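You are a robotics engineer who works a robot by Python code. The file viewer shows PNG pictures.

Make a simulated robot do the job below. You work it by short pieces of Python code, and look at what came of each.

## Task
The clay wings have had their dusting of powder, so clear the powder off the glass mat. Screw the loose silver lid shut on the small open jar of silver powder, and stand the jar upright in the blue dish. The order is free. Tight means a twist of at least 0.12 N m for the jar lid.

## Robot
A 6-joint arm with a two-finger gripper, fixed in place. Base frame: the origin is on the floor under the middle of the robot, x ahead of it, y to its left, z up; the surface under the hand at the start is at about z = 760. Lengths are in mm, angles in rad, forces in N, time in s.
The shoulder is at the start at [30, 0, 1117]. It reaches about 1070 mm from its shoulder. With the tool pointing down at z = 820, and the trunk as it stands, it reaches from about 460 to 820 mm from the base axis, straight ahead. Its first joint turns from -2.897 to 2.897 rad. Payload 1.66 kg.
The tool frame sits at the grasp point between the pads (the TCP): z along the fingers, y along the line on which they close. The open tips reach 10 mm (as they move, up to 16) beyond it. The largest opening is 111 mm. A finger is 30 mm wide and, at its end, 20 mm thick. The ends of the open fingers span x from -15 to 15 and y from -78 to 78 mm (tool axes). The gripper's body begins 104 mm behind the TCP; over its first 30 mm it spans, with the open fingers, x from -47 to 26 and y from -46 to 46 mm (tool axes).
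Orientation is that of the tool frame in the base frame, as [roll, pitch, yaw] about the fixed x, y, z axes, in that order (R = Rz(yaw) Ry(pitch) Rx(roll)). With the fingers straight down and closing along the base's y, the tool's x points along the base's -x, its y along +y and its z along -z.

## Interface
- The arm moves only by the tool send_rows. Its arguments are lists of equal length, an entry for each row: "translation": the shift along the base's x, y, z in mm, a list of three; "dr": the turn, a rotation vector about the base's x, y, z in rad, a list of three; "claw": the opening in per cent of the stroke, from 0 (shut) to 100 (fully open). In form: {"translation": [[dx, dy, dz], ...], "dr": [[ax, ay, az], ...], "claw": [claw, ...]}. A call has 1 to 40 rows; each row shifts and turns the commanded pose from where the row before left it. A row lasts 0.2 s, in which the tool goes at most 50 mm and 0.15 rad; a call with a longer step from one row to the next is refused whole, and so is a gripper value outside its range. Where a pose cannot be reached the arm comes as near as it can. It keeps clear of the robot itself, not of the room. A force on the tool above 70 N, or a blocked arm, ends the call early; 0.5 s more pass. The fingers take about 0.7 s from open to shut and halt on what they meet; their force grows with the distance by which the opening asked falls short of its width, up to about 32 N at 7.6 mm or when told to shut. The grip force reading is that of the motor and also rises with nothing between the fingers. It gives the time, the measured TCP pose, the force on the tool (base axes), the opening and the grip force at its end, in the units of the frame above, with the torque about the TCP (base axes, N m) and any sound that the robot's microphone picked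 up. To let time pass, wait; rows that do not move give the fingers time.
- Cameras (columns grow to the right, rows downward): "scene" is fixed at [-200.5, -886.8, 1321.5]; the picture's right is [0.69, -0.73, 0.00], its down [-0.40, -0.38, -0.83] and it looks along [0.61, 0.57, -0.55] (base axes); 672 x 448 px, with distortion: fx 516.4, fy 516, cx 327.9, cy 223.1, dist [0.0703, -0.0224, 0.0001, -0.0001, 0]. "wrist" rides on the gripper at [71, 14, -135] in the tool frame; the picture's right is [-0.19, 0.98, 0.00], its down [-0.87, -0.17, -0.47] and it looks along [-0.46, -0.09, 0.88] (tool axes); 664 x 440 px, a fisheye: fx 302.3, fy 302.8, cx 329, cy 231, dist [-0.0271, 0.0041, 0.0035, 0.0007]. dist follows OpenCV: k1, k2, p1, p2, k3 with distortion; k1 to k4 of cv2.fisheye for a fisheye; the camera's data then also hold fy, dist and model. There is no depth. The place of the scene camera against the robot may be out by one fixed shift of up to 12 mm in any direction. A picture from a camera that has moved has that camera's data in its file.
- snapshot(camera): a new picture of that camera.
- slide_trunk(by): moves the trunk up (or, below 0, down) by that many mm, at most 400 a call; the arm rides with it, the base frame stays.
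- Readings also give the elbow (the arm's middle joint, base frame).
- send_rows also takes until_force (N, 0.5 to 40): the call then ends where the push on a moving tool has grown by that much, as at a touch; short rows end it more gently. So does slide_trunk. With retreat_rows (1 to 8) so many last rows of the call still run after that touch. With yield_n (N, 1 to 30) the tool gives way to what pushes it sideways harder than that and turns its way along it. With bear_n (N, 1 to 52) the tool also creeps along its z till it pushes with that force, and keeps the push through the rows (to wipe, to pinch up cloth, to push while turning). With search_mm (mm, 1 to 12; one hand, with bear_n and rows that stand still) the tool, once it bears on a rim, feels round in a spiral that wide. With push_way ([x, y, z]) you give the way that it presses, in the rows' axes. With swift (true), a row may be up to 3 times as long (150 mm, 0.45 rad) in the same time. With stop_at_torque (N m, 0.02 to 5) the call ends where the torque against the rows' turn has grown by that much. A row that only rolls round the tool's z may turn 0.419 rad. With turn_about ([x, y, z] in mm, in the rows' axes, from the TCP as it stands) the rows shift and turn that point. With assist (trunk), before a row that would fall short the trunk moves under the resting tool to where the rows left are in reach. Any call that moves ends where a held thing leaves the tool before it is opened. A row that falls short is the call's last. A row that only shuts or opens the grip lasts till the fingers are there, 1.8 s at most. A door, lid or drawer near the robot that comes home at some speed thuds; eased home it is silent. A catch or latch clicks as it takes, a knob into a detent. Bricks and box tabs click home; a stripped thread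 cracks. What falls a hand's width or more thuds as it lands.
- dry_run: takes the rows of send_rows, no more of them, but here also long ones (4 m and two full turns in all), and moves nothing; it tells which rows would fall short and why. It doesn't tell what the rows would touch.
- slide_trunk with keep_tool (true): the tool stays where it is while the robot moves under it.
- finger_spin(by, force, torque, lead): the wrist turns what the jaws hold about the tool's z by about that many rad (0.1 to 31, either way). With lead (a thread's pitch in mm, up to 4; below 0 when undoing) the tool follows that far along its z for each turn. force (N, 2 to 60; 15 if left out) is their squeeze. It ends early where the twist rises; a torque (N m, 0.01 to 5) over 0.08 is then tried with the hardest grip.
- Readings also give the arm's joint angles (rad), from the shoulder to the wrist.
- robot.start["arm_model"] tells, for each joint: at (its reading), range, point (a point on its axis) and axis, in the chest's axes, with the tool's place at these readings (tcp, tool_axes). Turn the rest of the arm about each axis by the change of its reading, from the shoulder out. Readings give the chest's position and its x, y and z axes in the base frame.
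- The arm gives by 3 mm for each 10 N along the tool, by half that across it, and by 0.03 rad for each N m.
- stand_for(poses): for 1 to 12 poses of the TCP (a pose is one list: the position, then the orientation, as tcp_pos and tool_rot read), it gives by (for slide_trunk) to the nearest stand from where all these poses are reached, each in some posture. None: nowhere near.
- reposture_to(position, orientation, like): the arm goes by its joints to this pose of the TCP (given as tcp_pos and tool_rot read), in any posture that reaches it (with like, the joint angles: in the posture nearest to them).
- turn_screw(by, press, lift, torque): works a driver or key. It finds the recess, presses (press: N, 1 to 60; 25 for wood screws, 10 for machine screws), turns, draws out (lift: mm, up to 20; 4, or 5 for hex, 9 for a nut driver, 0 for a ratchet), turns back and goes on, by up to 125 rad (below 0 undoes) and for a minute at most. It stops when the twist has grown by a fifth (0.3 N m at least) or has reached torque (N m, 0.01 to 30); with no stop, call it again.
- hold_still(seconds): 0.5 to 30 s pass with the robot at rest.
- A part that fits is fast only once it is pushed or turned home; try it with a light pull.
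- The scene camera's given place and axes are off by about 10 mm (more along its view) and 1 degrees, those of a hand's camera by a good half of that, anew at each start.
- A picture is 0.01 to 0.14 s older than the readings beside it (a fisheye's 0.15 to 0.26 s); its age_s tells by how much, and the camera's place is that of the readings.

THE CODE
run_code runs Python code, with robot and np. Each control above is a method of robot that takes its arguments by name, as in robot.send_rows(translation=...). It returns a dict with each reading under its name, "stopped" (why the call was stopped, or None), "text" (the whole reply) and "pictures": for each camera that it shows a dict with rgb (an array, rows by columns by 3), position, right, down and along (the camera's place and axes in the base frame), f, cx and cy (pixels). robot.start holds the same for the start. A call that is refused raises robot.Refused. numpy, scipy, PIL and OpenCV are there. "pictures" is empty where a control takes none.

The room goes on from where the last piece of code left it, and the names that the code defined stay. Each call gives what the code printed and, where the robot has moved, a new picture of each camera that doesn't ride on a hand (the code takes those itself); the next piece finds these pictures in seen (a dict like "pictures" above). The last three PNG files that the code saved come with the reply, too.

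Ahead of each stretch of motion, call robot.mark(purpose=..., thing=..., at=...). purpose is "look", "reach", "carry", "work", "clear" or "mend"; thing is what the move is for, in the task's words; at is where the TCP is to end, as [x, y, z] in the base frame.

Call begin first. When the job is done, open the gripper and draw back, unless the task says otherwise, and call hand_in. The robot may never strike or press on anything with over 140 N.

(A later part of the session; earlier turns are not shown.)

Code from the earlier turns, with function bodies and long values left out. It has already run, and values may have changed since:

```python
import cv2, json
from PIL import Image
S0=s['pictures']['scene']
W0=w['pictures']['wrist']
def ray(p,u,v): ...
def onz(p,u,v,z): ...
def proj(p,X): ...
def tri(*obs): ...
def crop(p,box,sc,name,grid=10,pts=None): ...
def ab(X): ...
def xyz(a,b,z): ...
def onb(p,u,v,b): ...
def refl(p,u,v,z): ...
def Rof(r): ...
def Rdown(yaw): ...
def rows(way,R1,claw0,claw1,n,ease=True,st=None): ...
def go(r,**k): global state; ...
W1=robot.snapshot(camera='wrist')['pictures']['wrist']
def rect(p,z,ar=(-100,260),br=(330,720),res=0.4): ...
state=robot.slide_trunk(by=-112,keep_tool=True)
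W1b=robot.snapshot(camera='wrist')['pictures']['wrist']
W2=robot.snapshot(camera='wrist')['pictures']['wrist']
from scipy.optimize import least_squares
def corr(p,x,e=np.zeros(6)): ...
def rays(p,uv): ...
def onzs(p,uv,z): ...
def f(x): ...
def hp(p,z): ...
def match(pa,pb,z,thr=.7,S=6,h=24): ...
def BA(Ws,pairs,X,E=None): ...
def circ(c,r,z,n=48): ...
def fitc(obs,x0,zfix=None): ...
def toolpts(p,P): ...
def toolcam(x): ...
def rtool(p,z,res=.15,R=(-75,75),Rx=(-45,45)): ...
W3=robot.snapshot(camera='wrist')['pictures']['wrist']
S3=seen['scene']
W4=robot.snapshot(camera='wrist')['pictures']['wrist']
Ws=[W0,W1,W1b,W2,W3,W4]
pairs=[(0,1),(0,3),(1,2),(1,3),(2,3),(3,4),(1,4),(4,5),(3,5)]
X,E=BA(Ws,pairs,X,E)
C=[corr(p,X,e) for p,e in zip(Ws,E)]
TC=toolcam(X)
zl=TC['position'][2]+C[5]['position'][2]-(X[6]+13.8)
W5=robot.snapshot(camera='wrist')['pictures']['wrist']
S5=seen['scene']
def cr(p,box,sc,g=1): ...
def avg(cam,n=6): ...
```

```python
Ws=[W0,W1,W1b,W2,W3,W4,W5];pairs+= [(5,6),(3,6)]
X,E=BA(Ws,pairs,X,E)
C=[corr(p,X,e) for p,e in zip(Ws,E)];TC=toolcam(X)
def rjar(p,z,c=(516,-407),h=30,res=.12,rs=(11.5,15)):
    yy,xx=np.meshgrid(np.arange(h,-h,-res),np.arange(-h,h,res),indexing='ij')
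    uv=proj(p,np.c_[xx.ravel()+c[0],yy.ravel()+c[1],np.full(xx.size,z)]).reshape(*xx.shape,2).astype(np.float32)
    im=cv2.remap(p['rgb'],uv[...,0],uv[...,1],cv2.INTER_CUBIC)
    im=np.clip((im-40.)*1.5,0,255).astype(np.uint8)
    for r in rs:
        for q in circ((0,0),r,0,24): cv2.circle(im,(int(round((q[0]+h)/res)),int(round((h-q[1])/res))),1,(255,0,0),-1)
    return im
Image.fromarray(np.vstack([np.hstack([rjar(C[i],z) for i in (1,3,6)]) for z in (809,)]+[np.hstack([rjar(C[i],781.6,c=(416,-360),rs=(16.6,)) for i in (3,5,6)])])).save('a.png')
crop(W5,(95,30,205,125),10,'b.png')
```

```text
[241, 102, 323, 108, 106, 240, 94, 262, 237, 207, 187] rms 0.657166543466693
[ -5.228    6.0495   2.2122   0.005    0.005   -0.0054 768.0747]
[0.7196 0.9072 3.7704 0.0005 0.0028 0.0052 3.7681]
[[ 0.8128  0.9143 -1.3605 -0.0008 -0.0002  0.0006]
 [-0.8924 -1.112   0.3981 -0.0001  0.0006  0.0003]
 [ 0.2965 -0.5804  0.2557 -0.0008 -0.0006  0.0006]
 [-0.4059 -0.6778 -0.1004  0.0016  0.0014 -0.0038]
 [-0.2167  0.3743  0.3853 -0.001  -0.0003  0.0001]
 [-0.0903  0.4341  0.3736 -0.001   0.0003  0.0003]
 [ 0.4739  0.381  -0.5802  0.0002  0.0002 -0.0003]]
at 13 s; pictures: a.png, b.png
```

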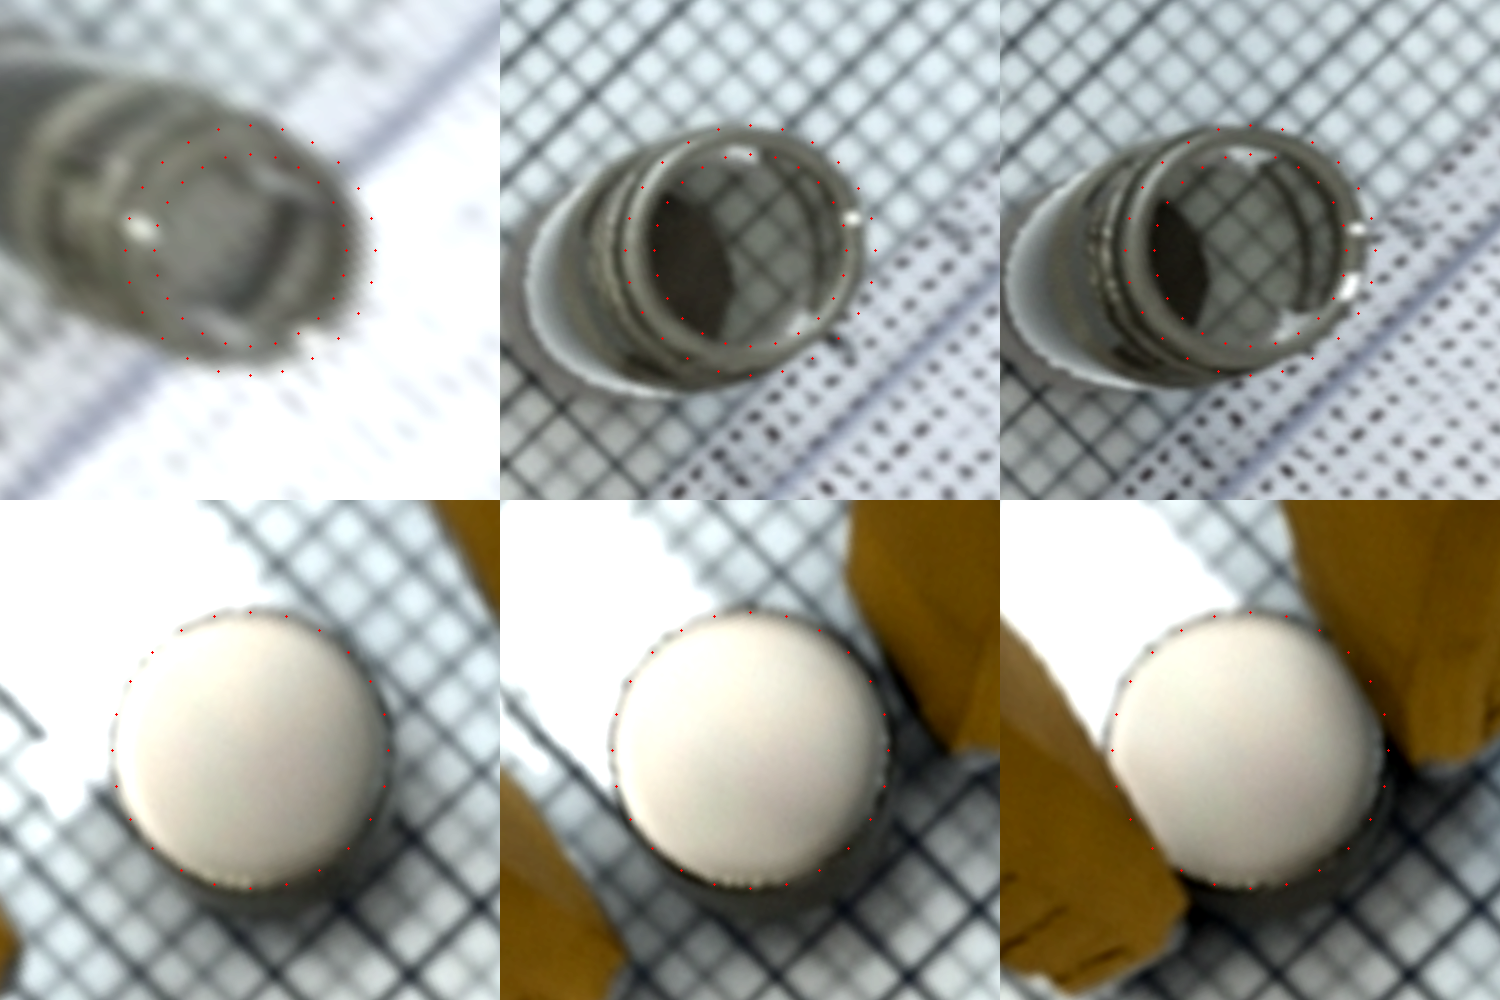

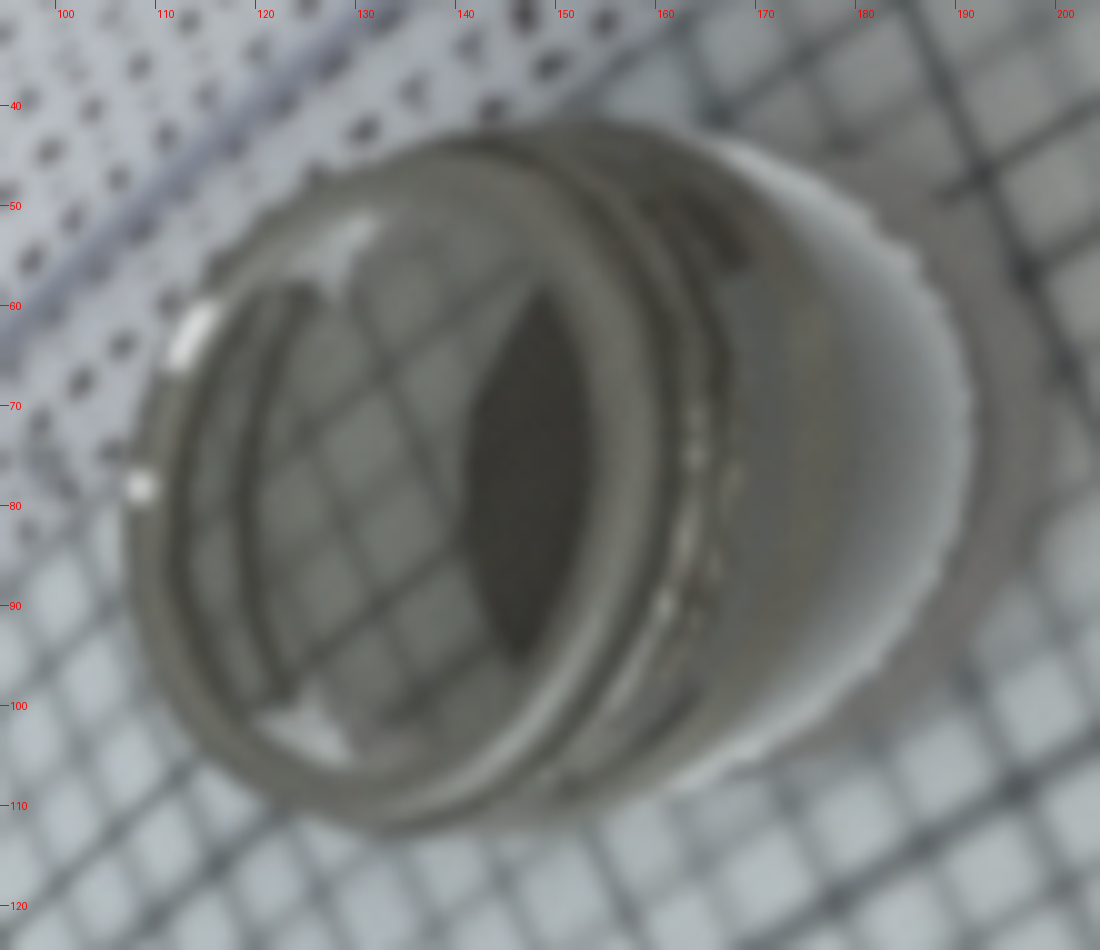

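```python
T=np.array(state['tcp_pos'])
robot.mark(purpose='carry',thing='loose silver lid',at=(T+[100.4,-46.6,33]).tolist())
go(rows([T+[7,-3,26],T+[46,-21,56],T+[100.4,-46.6,51]],None,0,0,9))
W6=robot.snapshot(camera='wrist')['pictures']['wrist'];st6=state
print(toolpts(W6,[(0,0,0)]))
Image.fromarray(np.vstack([rtool(W5,6,Rx=(-30,30)),rtool(W6,6,Rx=(-30,45))])).save('a.png')
Image.fromarray(W6['rgb']).resize((1328,880),Image.LANCZOS).save('w.png')
```

```text
time_s: 15.3
tcp_pos: [518.4, -405.4, 837.4]
tool_rot: [3.139, 0.0, -0.998]
wrist_force: [-0.5, -0.2, -0.3]
torque: [-0.02, 0.02, -0.01]
opening: 22.2
gripper_force: 31.5
joint angles: [0.691, 0.735, 0.0, 2.182, -0.003, 1.571, -2.836]
elbow: [224.6, -159.8, 1284.8]
joints allow a turn about the tool's z of: [5.76, -0.175]
trunk travel left (down, up): [-4.0, 586.0]
chest position: [-0.4, -0.2, 1005.2]
chest axes: [[1.0, 0.0, 0.0001], [0.0, 1.0, -0.0001], [-0.0001, 0.0001, 1.0]]
[[ 518.22934606 -405.90778909  835.98485934]]
at 15 s; pictures: scene, a.png, w.png
```

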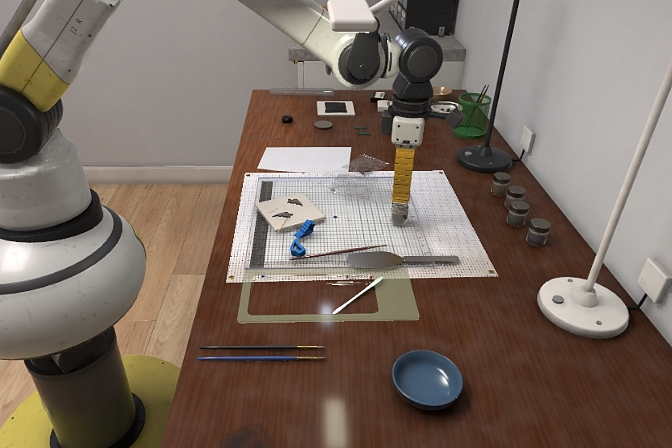

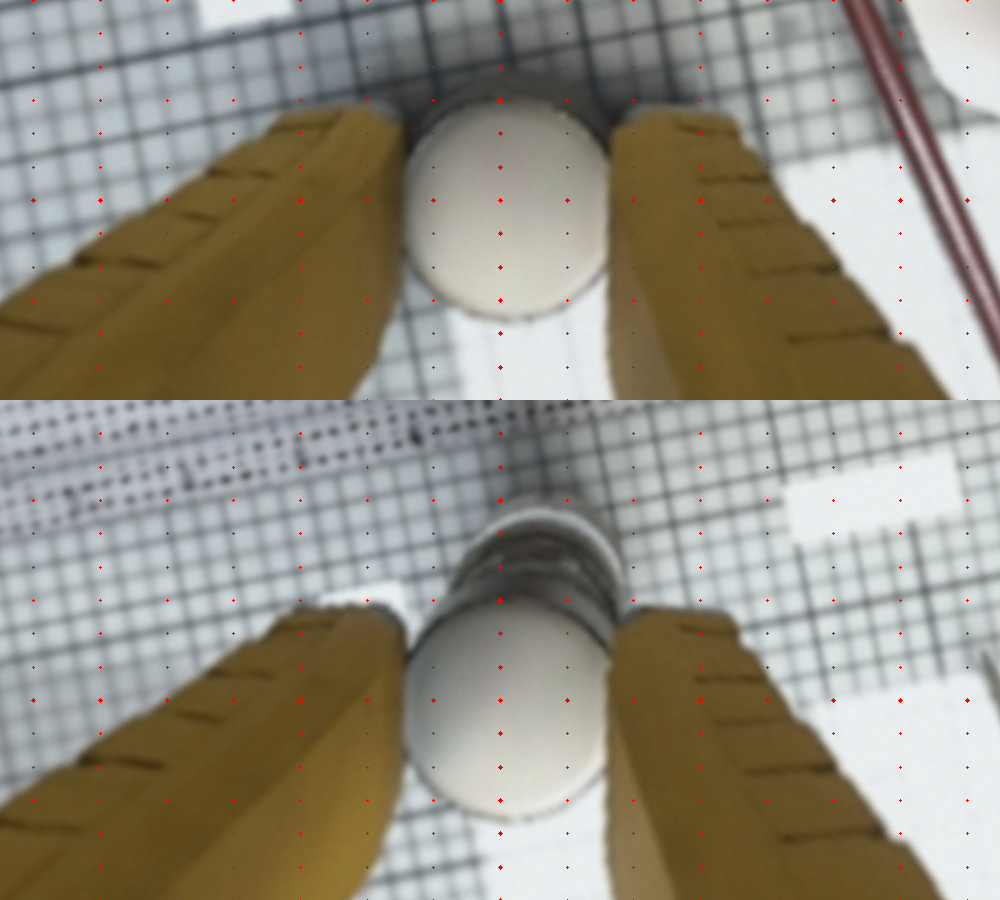

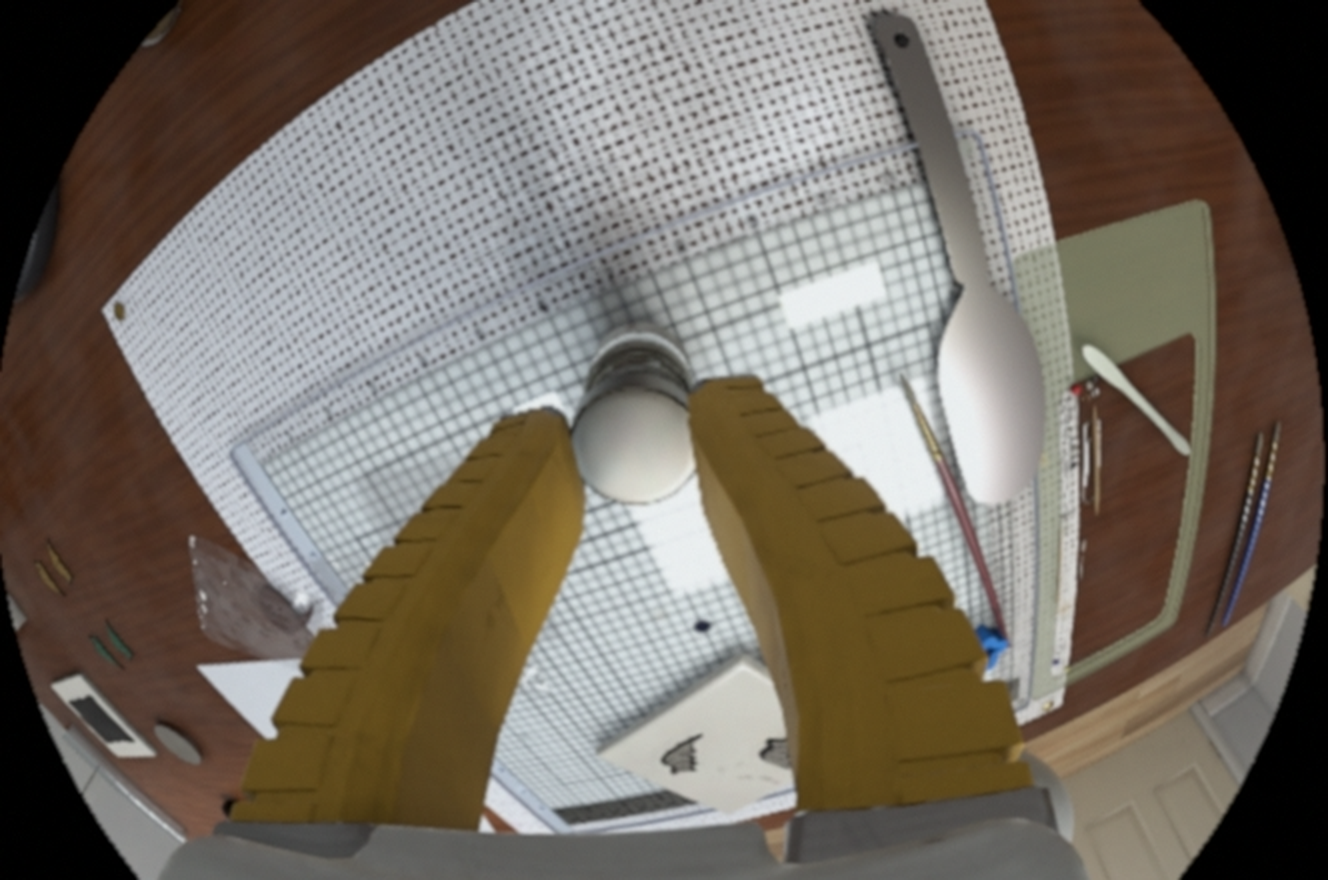

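```python
S6=seen['scene']
Ws=[W0,W1,W1b,W2,W3,W4,W5,W6];pairs+= [(6,7),(3,7),(1,7)]
X,E=BA(Ws,pairs,X,E)
C=[corr(p,X,e) for p,e in zip(Ws,E)];TC=toolcam(X)
def Mof(p): return np.array([p['right'],p['down'],p['along']]).T
# lid top centre in camera frame, from W5 (lid on the mat)
uvl=proj(TC,[-1.3,1.6,6]);Lw5=onzs(C[6],uvl,X[6]+13.5)[0];Lc=Mof(C[6]).T@(Lw5-C[6]['position'])
Lw=C[7]['position']+Mof(C[7])@Lc;print('lid',Lw5,Lw)
in5=[(111,85),(113,70),(119.5,58),(148.5,57.5),(153.7,72),(152,86),(146.5,97),(139,104),(128,106.5),(118,101),(113,94)]
in2=[(138.7,92),(141,79),(169,68),(175,76),(177.3,87),(175.5,97),(170,105.5),(156,113),(145,108)]
jr=fitc([(C[6],in5),(C[3],in2)],[515,-407,11.5,809],X[6]+41)
print('offset jar-lid',jr[:2]-Lw[:2],'gap',Lw[2]-13.5-jr[3])
pts=np.vstack([circ(jr,16.3,X[6]+4),circ(jr,14.3,jr[3]),circ(Lw,16.6,Lw[2]),circ(Lw,16.6,Lw[2]-13)])
crop(W6,(270,155,370,260),10,'a.png',pts=proj(C[7],pts))
Image.fromarray(np.hstack([rjar(C[i],X[6]+4,c=jr[:2],rs=(16,)) for i in (1,6,7)])).save('b.png')
Image.fromarray(np.hstack([cr(p,(380,180,420,232),14,.8) for p in (S0,S6)])).save('c.png')
```

```text
[240, 97, 321, 112, 110, 230, 85, 255, 232, 204, 190, 83, 84, 76] rms 0.6912396333671508
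[ -5.0865   5.9844   2.1221   0.0046   0.004   -0.0055 768.0759]
[0.6533 0.7818 3.7561 0.0005 0.0022 0.004  3.7554]
[[ 0.6891  0.891  -0.8974  0.0003 -0.001   0.0009]
 [-0.8314 -1.0598  0.5463  0.0005  0.0001  0.0006]
 [ 0.3509 -0.5257  0.4002 -0.0003 -0.0011  0.0009]
 [-0.2502 -0.7724  0.1226  0.0003  0.0005 -0.0043]
 [ 0.0184  0.2261  0.4916 -0.0019 -0.0011 -0.0002]
 [ 0.1418  0.284   0.4587 -0.0019 -0.0006 -0.0001]
 [ 0.6778  0.2257 -0.5581 -0.0006 -0.001  -0.0006]
 [-1.2101  0.4244 -1.1705  0.0018  0.0016  0.0003]]
lid [ 415.42626501 -360.36724252  781.57588844] [ 514.82841772 -405.35178231  829.66684374]
[ 516.22 -406.67   12.01  809.08] [-0.1 -0.1  0.3 -0.1 -0.1 -0.1 -0.   0.1  0.  -0.2 -0.  -0.2 -0.   0.2 -0.  -0.   0.  -0.1  0.4  0.1  0. ]
offset jar-lid [ 1.39194075 -1.31529638] gap 7.090595882064804
at 15 s; pictures: a.png, b.png, c.png
```

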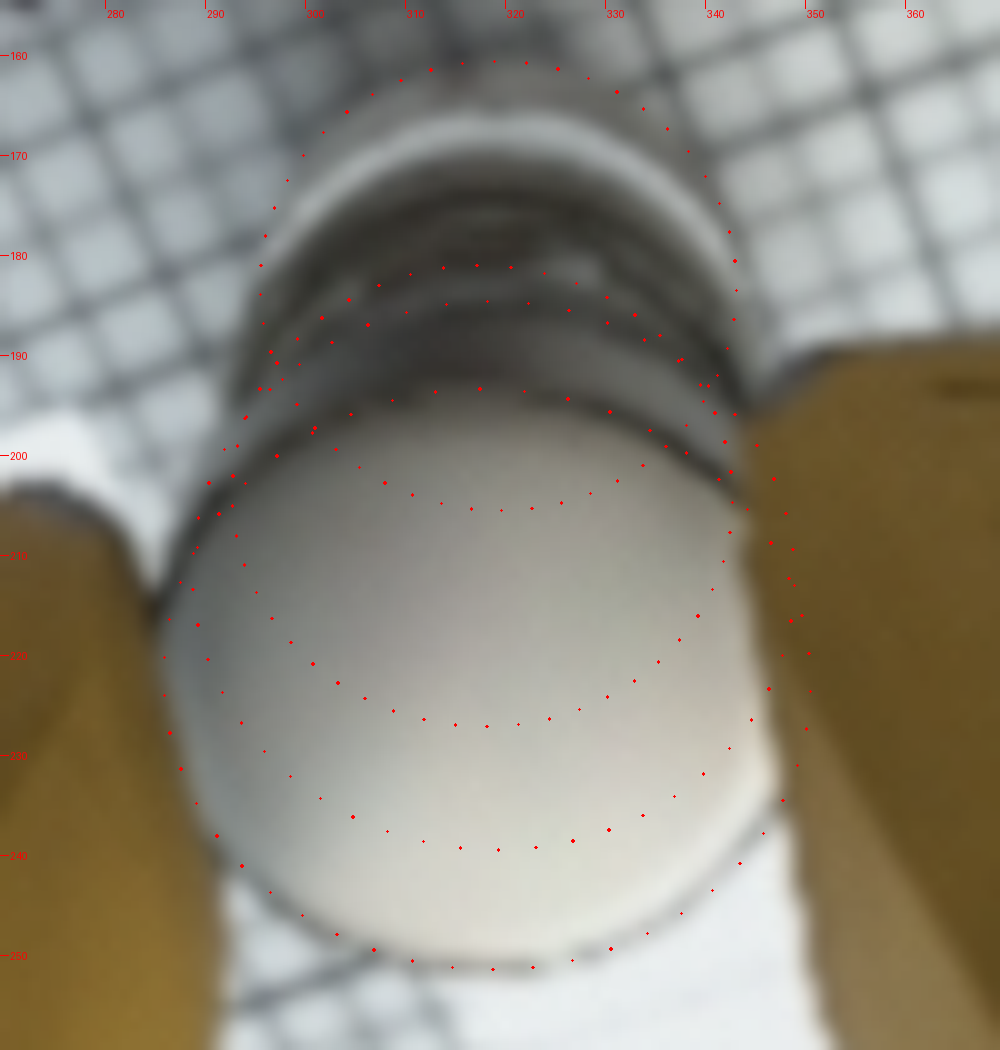

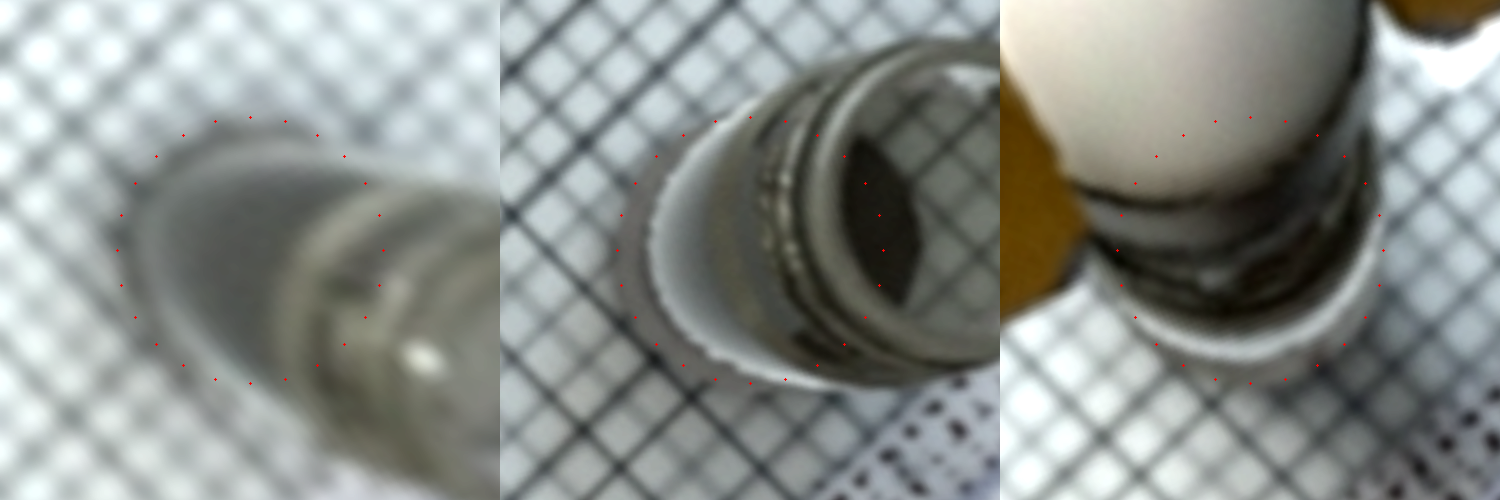

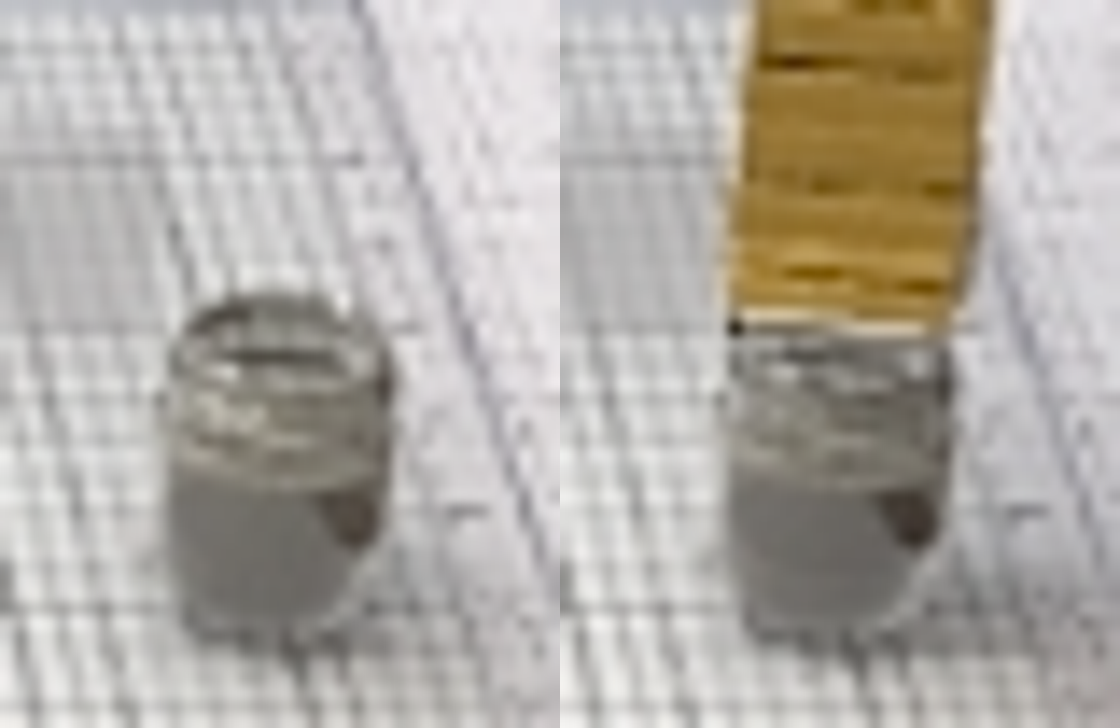

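```python
tr=[[0.9,-0.9,-2],[0.5,-0.4,-2.5]]+[[0,0,-2]]*9
go(dict(translation=tr,dr=[[0,0,0]]*len(tr),claw=[0]*len(tr)),until_force=5)
W7=robot.snapshot(camera='wrist')['pictures']['wrist'];st7=state
print(toolpts(W7,[(0,0,0)]))
Image.fromarray(np.vstack([rtool(W6,6,Rx=(-30,45)),rtool(W7,6,Rx=(-30,45))])).save('a.png')
```

```text
time_s: 17.5
tcp_pos: [518.4, -408.6, 820.5]
tool_rot: [3.139, 0.0, -0.998]
wrist_force: [-0.2, 0.2, 0.7]
torque: [0.01, 0.03, 0.01]
opening: 22.2
gripper_force: 32.1
joint angles: [0.695, 0.763, 0.0, 2.21, -0.002, 1.571, -2.838]
elbow: [228.0, -168.9, 1278.7]
joints allow a turn about the tool's z of: [5.76, -0.175]
trunk travel left (down, up): [-4.0, 586.0]
chest position: [-0.3, -0.3, 1005.1]
chest axes: [[1.0, 0.0, 0.0], [0.0, 1.0, 0.0], [0.0, 0.0, 1.0]]
stopped in row 9: the force on the tool changed by as much as was asked; the commanded pose now lies on the row's line, as far along as the tool got
[[ 517.92753085 -407.56094075  821.83163256]]
at 18 s; pictures: scene, a.png
```

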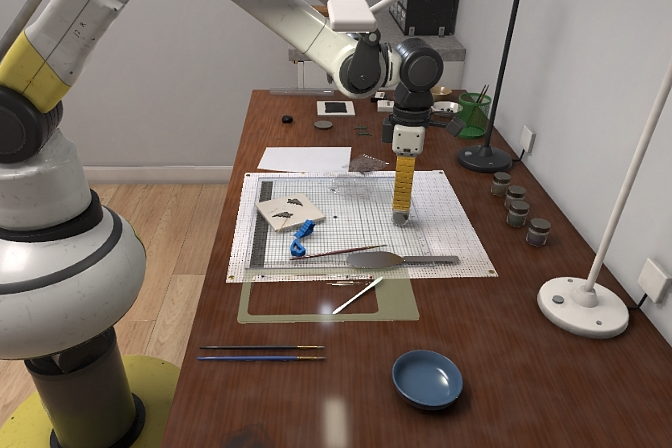

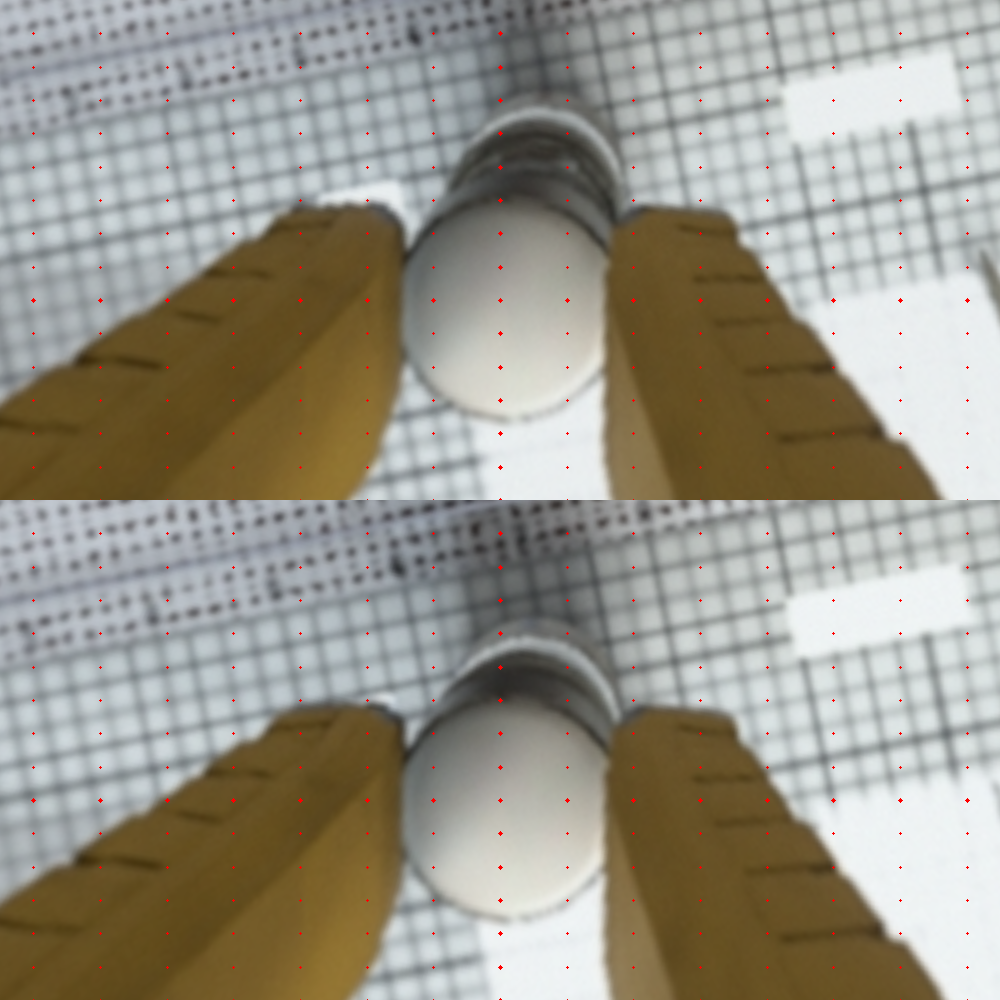

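```python
S7=seen['scene']
def locate(W,ref=(3,6,7),e0=None):
    e=np.zeros(6) if e0 is None else e0
    for it in range(2):
        c=corr(W,X,e);M=[]
        for i in ref:
            try: a,b=match(C[i],c,X[6],S=7);M.append((onzs(C[i],a,X[6]),b))
            except Exception as ex: pass
        P=np.vstack([m[0] for m in M]);b=np.vstack([m[1] for m in M])
        o=least_squares(lambda e:np.r_[((onzs(corr(W,X,e),b,X[6])-P)[:,:2]/.2).ravel(),e/[.8,.8,.8,.002,.002,.003]],e,loss='soft_l1',x_scale='jac');e=o.x
    c=corr(W,X,e);print(len(P),e.round(4),'lid at',(c['position']+Mof(c)@Lc).round(2));return c
C7=locate(W7)
robot.mark(purpose='work',thing='silver lid on the jar',at=list(state['tcp_pos']))
dz=[0,0.07]+[0.145]*13
go(dict(translation=[[0,0,0]]*len(dz),dr=[[0,0,-d] for d in dz],claw=[0]*len(dz)),bear_n=15,stop_at_torque=0.14)
W8=robot.snapshot(camera='wrist')['pictures']['wrist'];st8=state
C8=locate(W8,ref=(1,3,6,7))
Image.fromarray(np.vstack([rtool(W7,6,Rx=(-30,45)),rtool(W8,6,Rx=(-30,45))])).save('a.png')
S8=robot.snapshot(camera='scene')['pictures']['scene']
Image.fromarray(np.hstack([cr(p,(370,175,430,235),8,.8) for p in (S0,S7,S8)])).save('c.png')
```

```text
321 [ 0.9342 -0.7491 -1.2896  0.0015  0.0022  0.0003] lid at [ 516.59 -408.22  815.38]
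time_s: 21.2
tcp_pos: [517.6, -407.7, 819.6]
tool_rot: [3.141, 0.004, -2.953]
wrist_force: [-0.3, 0.8, 14.0]
torque: [0.02, 0.04, 0.05]
opening: 22.7
gripper_force: 33.4
joint angles: [0.696, 0.764, 0.0, 2.215, 0.002, 1.567, -0.887]
elbow: [229.8, -165.3, 1276.3]
joints allow a turn about the tool's z of: [3.84, -2.094]
trunk travel left (down, up): [-4.0, 586.0]
chest position: [-0.9, 0.5, 1006.4]
chest axes: [[1.0, 0.0, 0.0008], [0.0, 1.0, -0.0006], [-0.0008, 0.0006, 1.0]]
279 [ 3.2738  1.4171  1.7409 -0.0074  0.0115 -0.0013] lid at [ 520.38 -405.2   815.58]
at 21 s; pictures: scene, a.png, c.png
```

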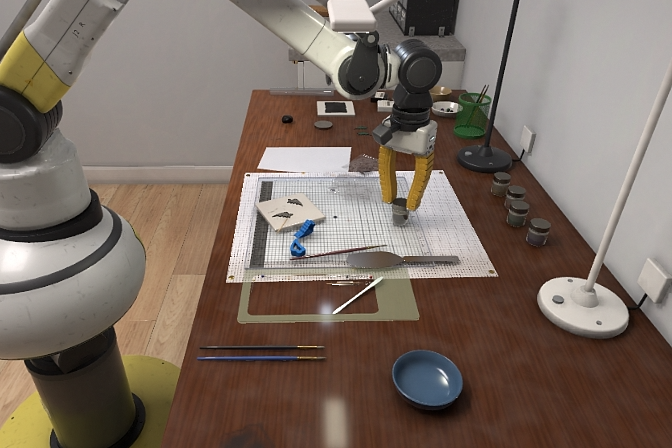

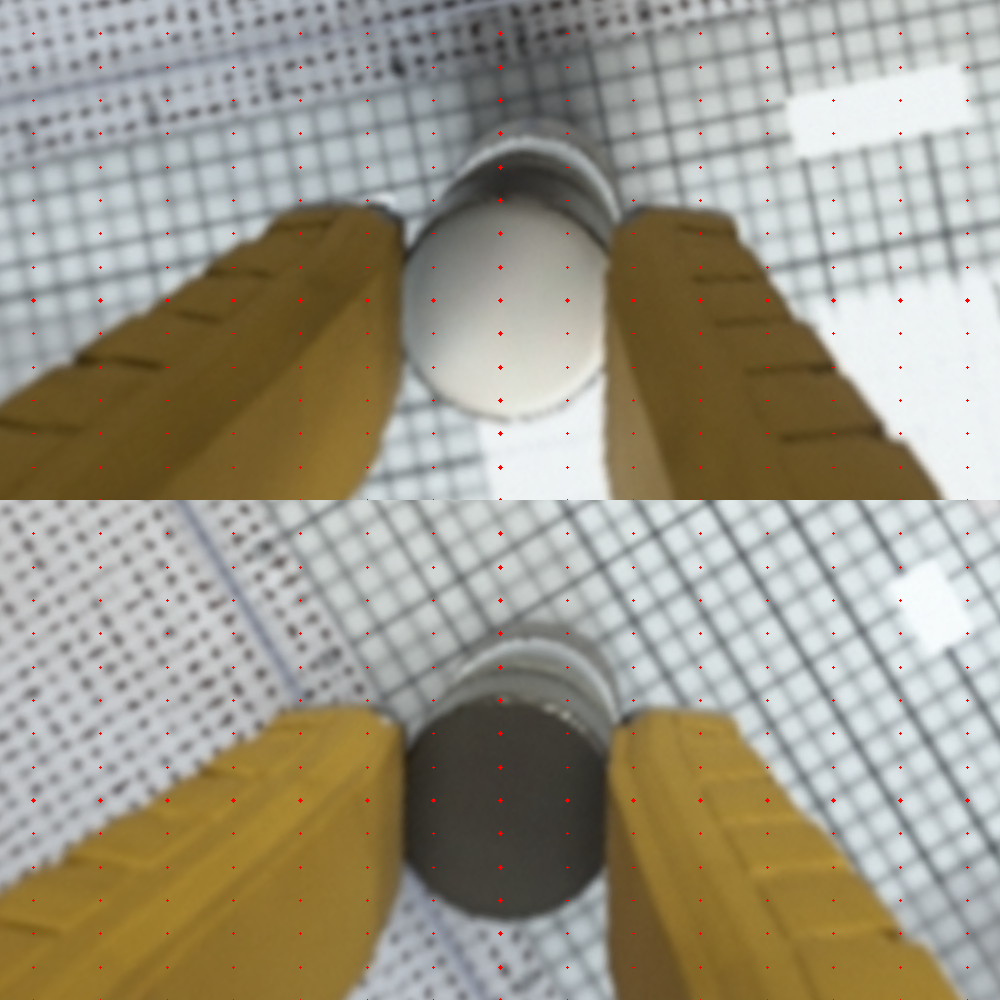

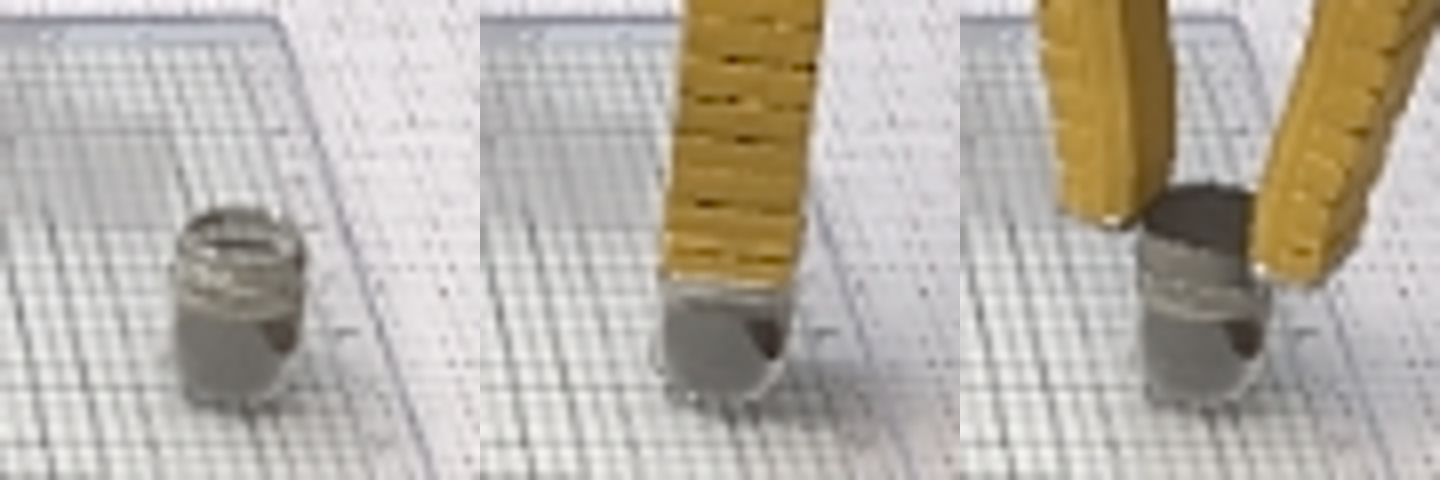

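```python
dz=[0.08]+[0.143]*26
go(dict(translation=[[0,0,0]]*len(dz),dr=[[0,0,-d] for d in dz],claw=[0]*len(dz)),bear_n=25,stop_at_torque=0.16)
W9=robot.snapshot(camera='wrist')['pictures']['wrist'];st9=state
print(toolpts(W8,[(0,0,0)]),toolpts(W9,[(0,0,0)]))
Image.fromarray(np.vstack([rtool(W8,6,Rx=(-30,45)),rtool(W9,6,Rx=(-30,45))])).save('a.png')
S9=robot.snapshot(camera='scene')['pictures']['scene']
Image.fromarray(np.hstack([cr(p,(370,175,430,235),8,.8) for p in (S0,S8,S9)])).save('c.png')
```

```text
time_s: 27.1
tcp_pos: [516.9, -407.5, 817.0]
tool_rot: [-3.139, -0.001, -0.46]
wrist_force: [0.8, 0.0, 23.8]
torque: [-0.01, -0.05, 0.03]
opening: 26.5
gripper_force: 34.3
joint angles: [0.696, 0.773, 0.0, 2.22, 0.002, 1.571, 2.906]
elbow: [228.5, -167.4, 1277.0]
joints allow a turn about the tool's z of: [0.0, -5.934]
trunk travel left (down, up): [-4.0, 586.0]
chest position: [-1.3, 0.8, 1006.4]
chest axes: [[1.0, 0.0, 0.0012], [0.0, 1.0, -0.001], [-0.0012, 0.001, 1.0]]
[[ 518.06357284 -407.3457019   819.89097671]] [[ 518.91016913 -407.42533778  815.8774675 ]]
at 27 s; pictures: scene, a.png, c.png
```

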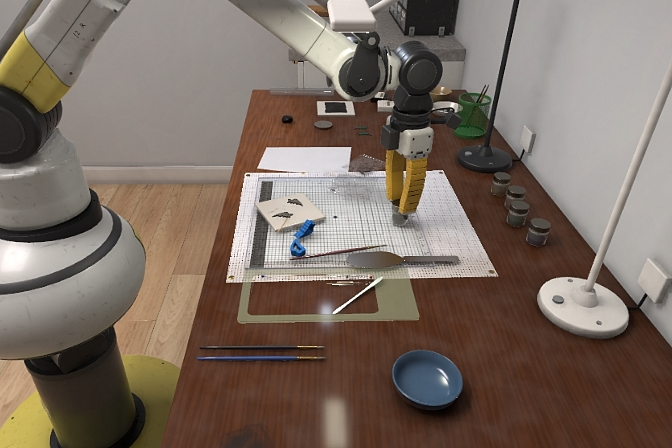

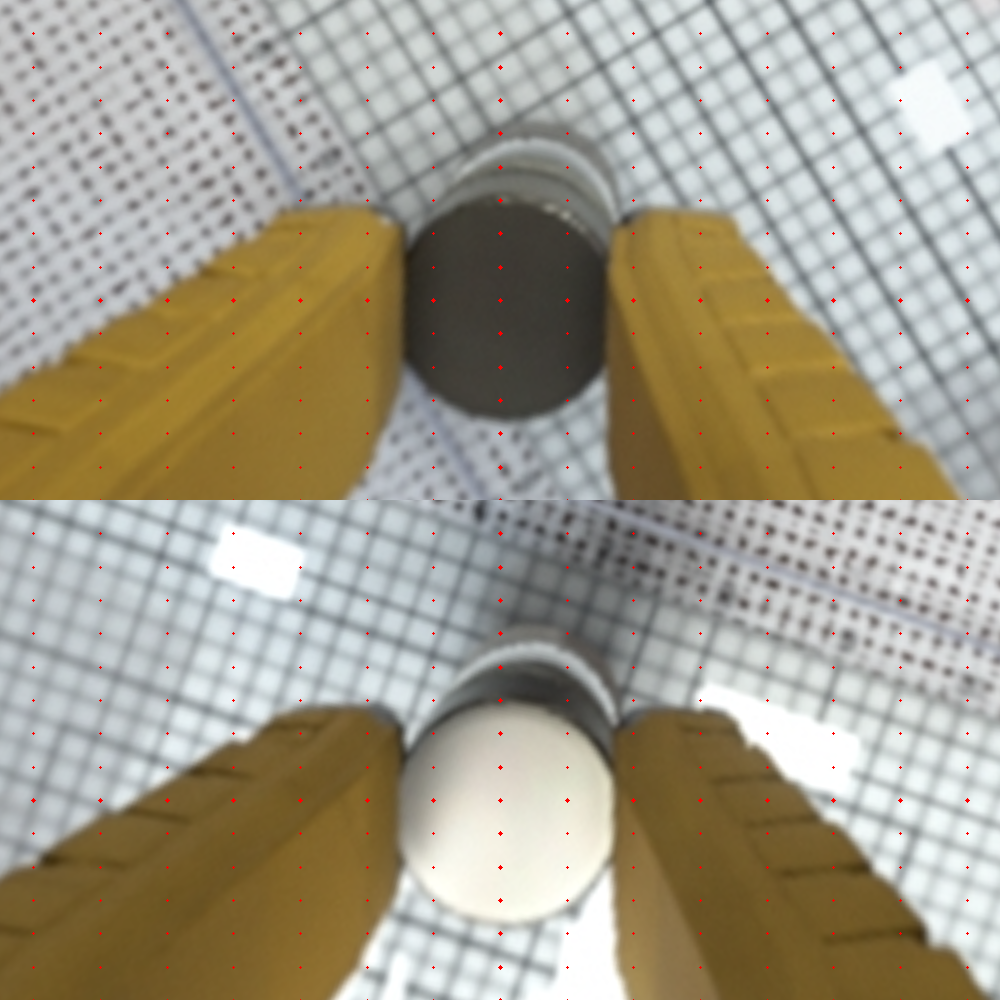

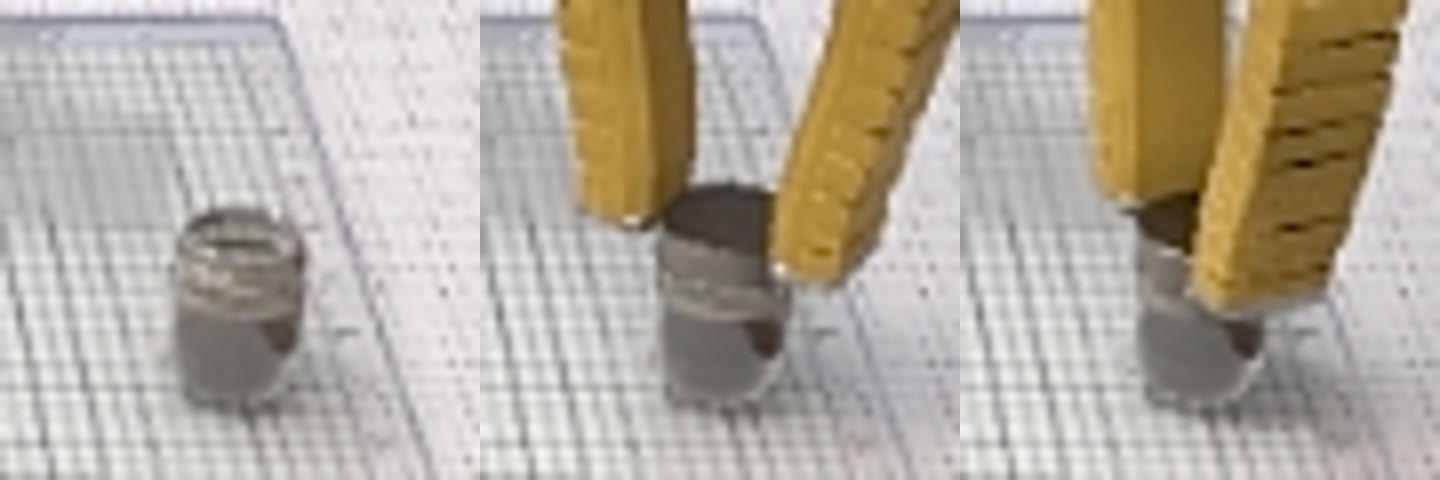

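```python
ax=-Rof(state).apply([0,0,1])
dz=[0.2]+[0.39]*10+[0.2]
go(dict(translation=[[0,0,5],[0,0,0]]+[[0,0,0]]*len(dz),dr=[[0,0,0]]*2+[(ax*d).tolist() for d in dz],claw=[0,41]+[41]*len(dz)))
W10=robot.snapshot(camera='wrist')['pictures']['wrist'];st10=state
print(toolpts(W10,[(0,0,0)]))
Image.fromarray(np.vstack([rtool(W9,4.5,Rx=(-30,45)),rtool(W10,3,Rx=(-30,45))])).save('a.png')
S10=robot.snapshot(camera='scene')['pictures']['scene']
Image.fromarray(np.hstack([cr(p,(370,175,430,235),8,.8) for p in (S0,S8,S10)])).save('c.png')
```

```text
time_s: 30.8
tcp_pos: [519.3, -407.6, 811.9]
tool_rot: [3.133, 0.001, -2.444]
wrist_force: [0.6, 0.5, -0.1]
torque: [0.04, 0.01, 0.01]
opening: 45.9
gripper_force: 2.0
joint angles: [0.698, 0.782, 0.0, 2.225, 0.003, 1.578, -1.396]
elbow: [232.2, -169.0, 1273.0]
joints allow a turn about the tool's z of: [4.363, -1.571]
trunk travel left (down, up): [-4.0, 586.0]
chest position: [-0.0, 0.9, 1005.6]
chest axes: [[1.0, 0.0, 0.0], [0.0, 1.0, 0.0], [0.0, 0.0, 1.0]]
[[ 518.57565369 -408.66279362  812.41557003]]
at 31 s; pictures: scene, a.png, c.png
```

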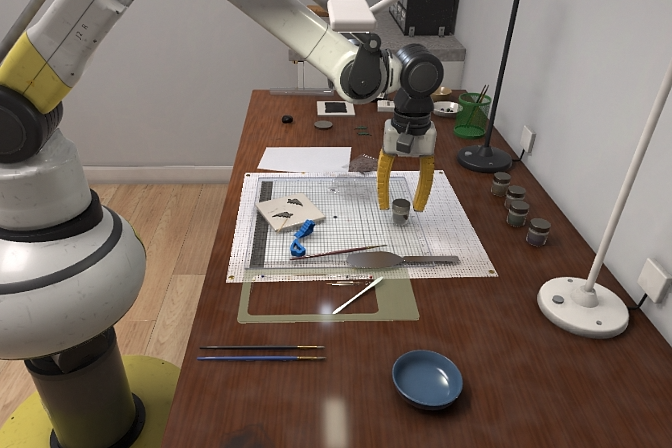

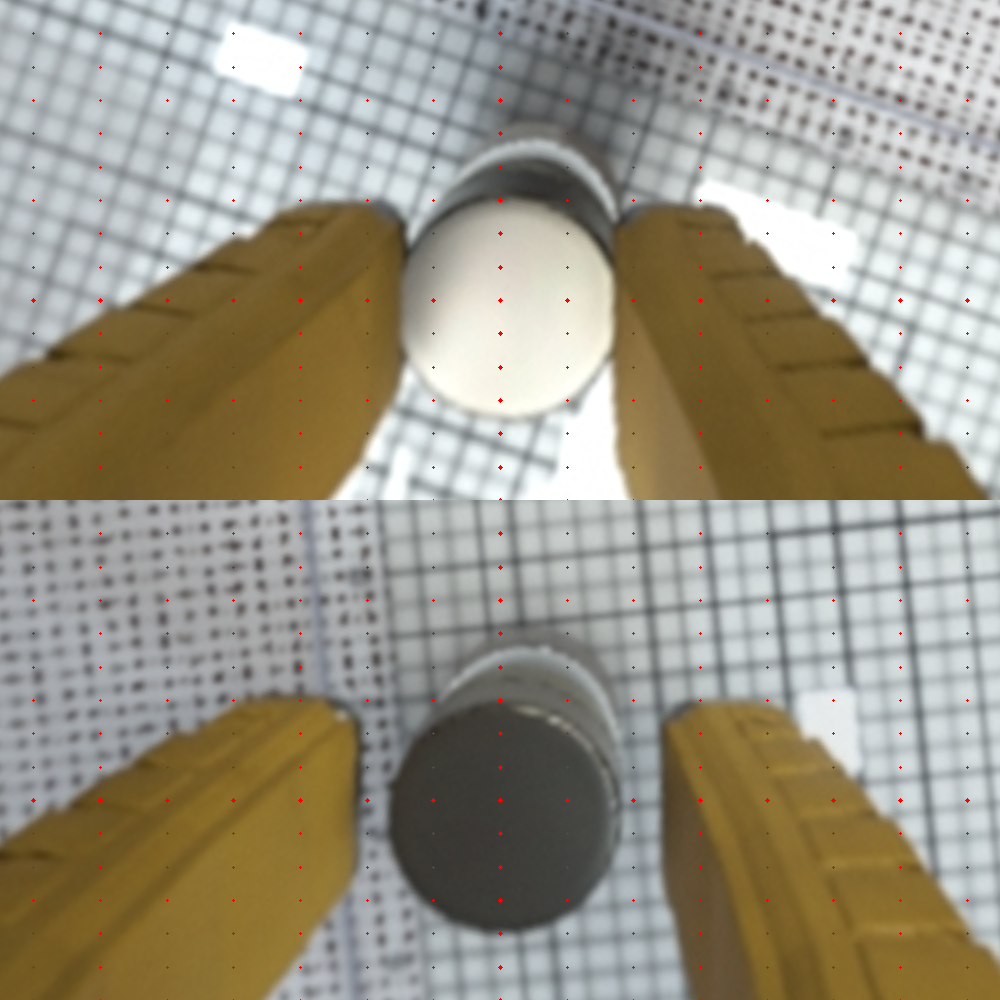

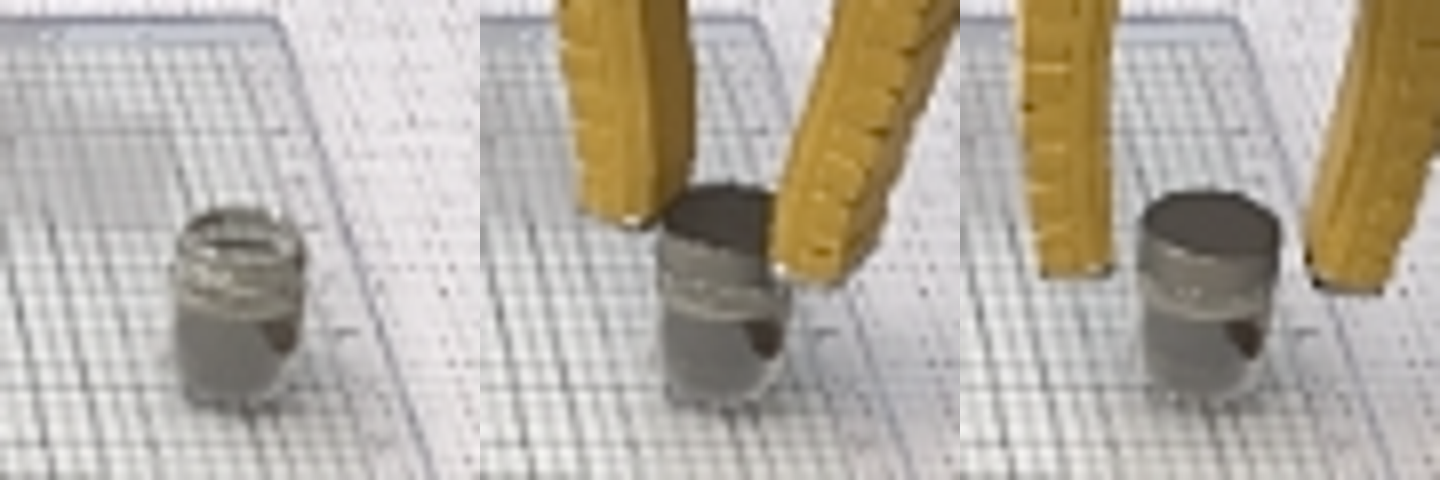

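```python
go(dict(translation=[[-0.6,0.5,0]],dr=[[0,0,0]],claw=[0]))
if state['gripper_force']<25: go(dict(translation=[[0,0,0]],dr=[[0,0,0]],claw=[0]))
dz=[0,0.06]+[0.125]*33
go(dict(translation=[[0,0,0]]*len(dz),dr=[[0,0,-d] for d in dz],claw=[0]*len(dz)),bear_n=28,stop_at_torque=0.18)
W11=robot.snapshot(camera='wrist')['pictures']['wrist'];st11=state
print(toolpts(W11,[(0,0,0)]))
Image.fromarray(np.vstack([rtool(W10,0,Rx=(-30,45)),rtool(W11,0,Rx=(-30,45))])).save('a.png')
S11=robot.snapshot(camera='scene')['pictures']['scene']
Image.fromarray(np.hstack([cr(p,(370,175,430,235),8,.8) for p in (S0,S10,S11)])).save('c.png')
```

```text
time_s: 32.2
tcp_pos: [517.9, -407.4, 813.6]
tool_rot: [3.136, 0.003, -2.445]
wrist_force: [0.7, 0.3, 5.0]
torque: [0.02, 0.0, 0.01]
opening: 28.5
gripper_force: 34.5
joint angles: [0.698, 0.777, 0.0, 2.224, 0.003, 1.574, -1.391]
elbow: [231.4, -169.3, 1274.1]
joints allow a turn about the tool's z of: [4.363, -1.571]
trunk travel left (down, up): [-4.0, 586.0]
chest position: [-0.2, 1.1, 1005.7]
chest axes: [[1.0, 0.0, 0.0002], [0.0, 1.0, -0.0002], [-0.0002, 0.0002, 1.0]]
time_s: 41.4
tcp_pos: [518.0, -407.7, 775.4]
tool_rot: [3.14, 0.003, -0.348]
wrist_force: [0.3, 0.6, 24.2]
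torque: [-0.03, -0.04, 0.12]
opening: 46.9
gripper_force: 17.5
joint angles: [0.695, 0.845, 0.0, 2.304, -0.003, 1.574, 2.794]
elbow: [243.8, -180.3, 1257.2]
joints allow a turn about the tool's z of: [0.175, -5.76]
trunk travel left (down, up): [-4.0, 586.0]
chest position: [-3.1, 0.6, 1006.8]
chest axes: [[1.0, 0.0, 0.0013], [0.0, 1.0, -0.0011], [-0.0013, 0.0011, 1.0]]
[[ 516.72225806 -408.22619892  774.47671157]]
at 41 s; pictures: scene, a.png, c.png
```

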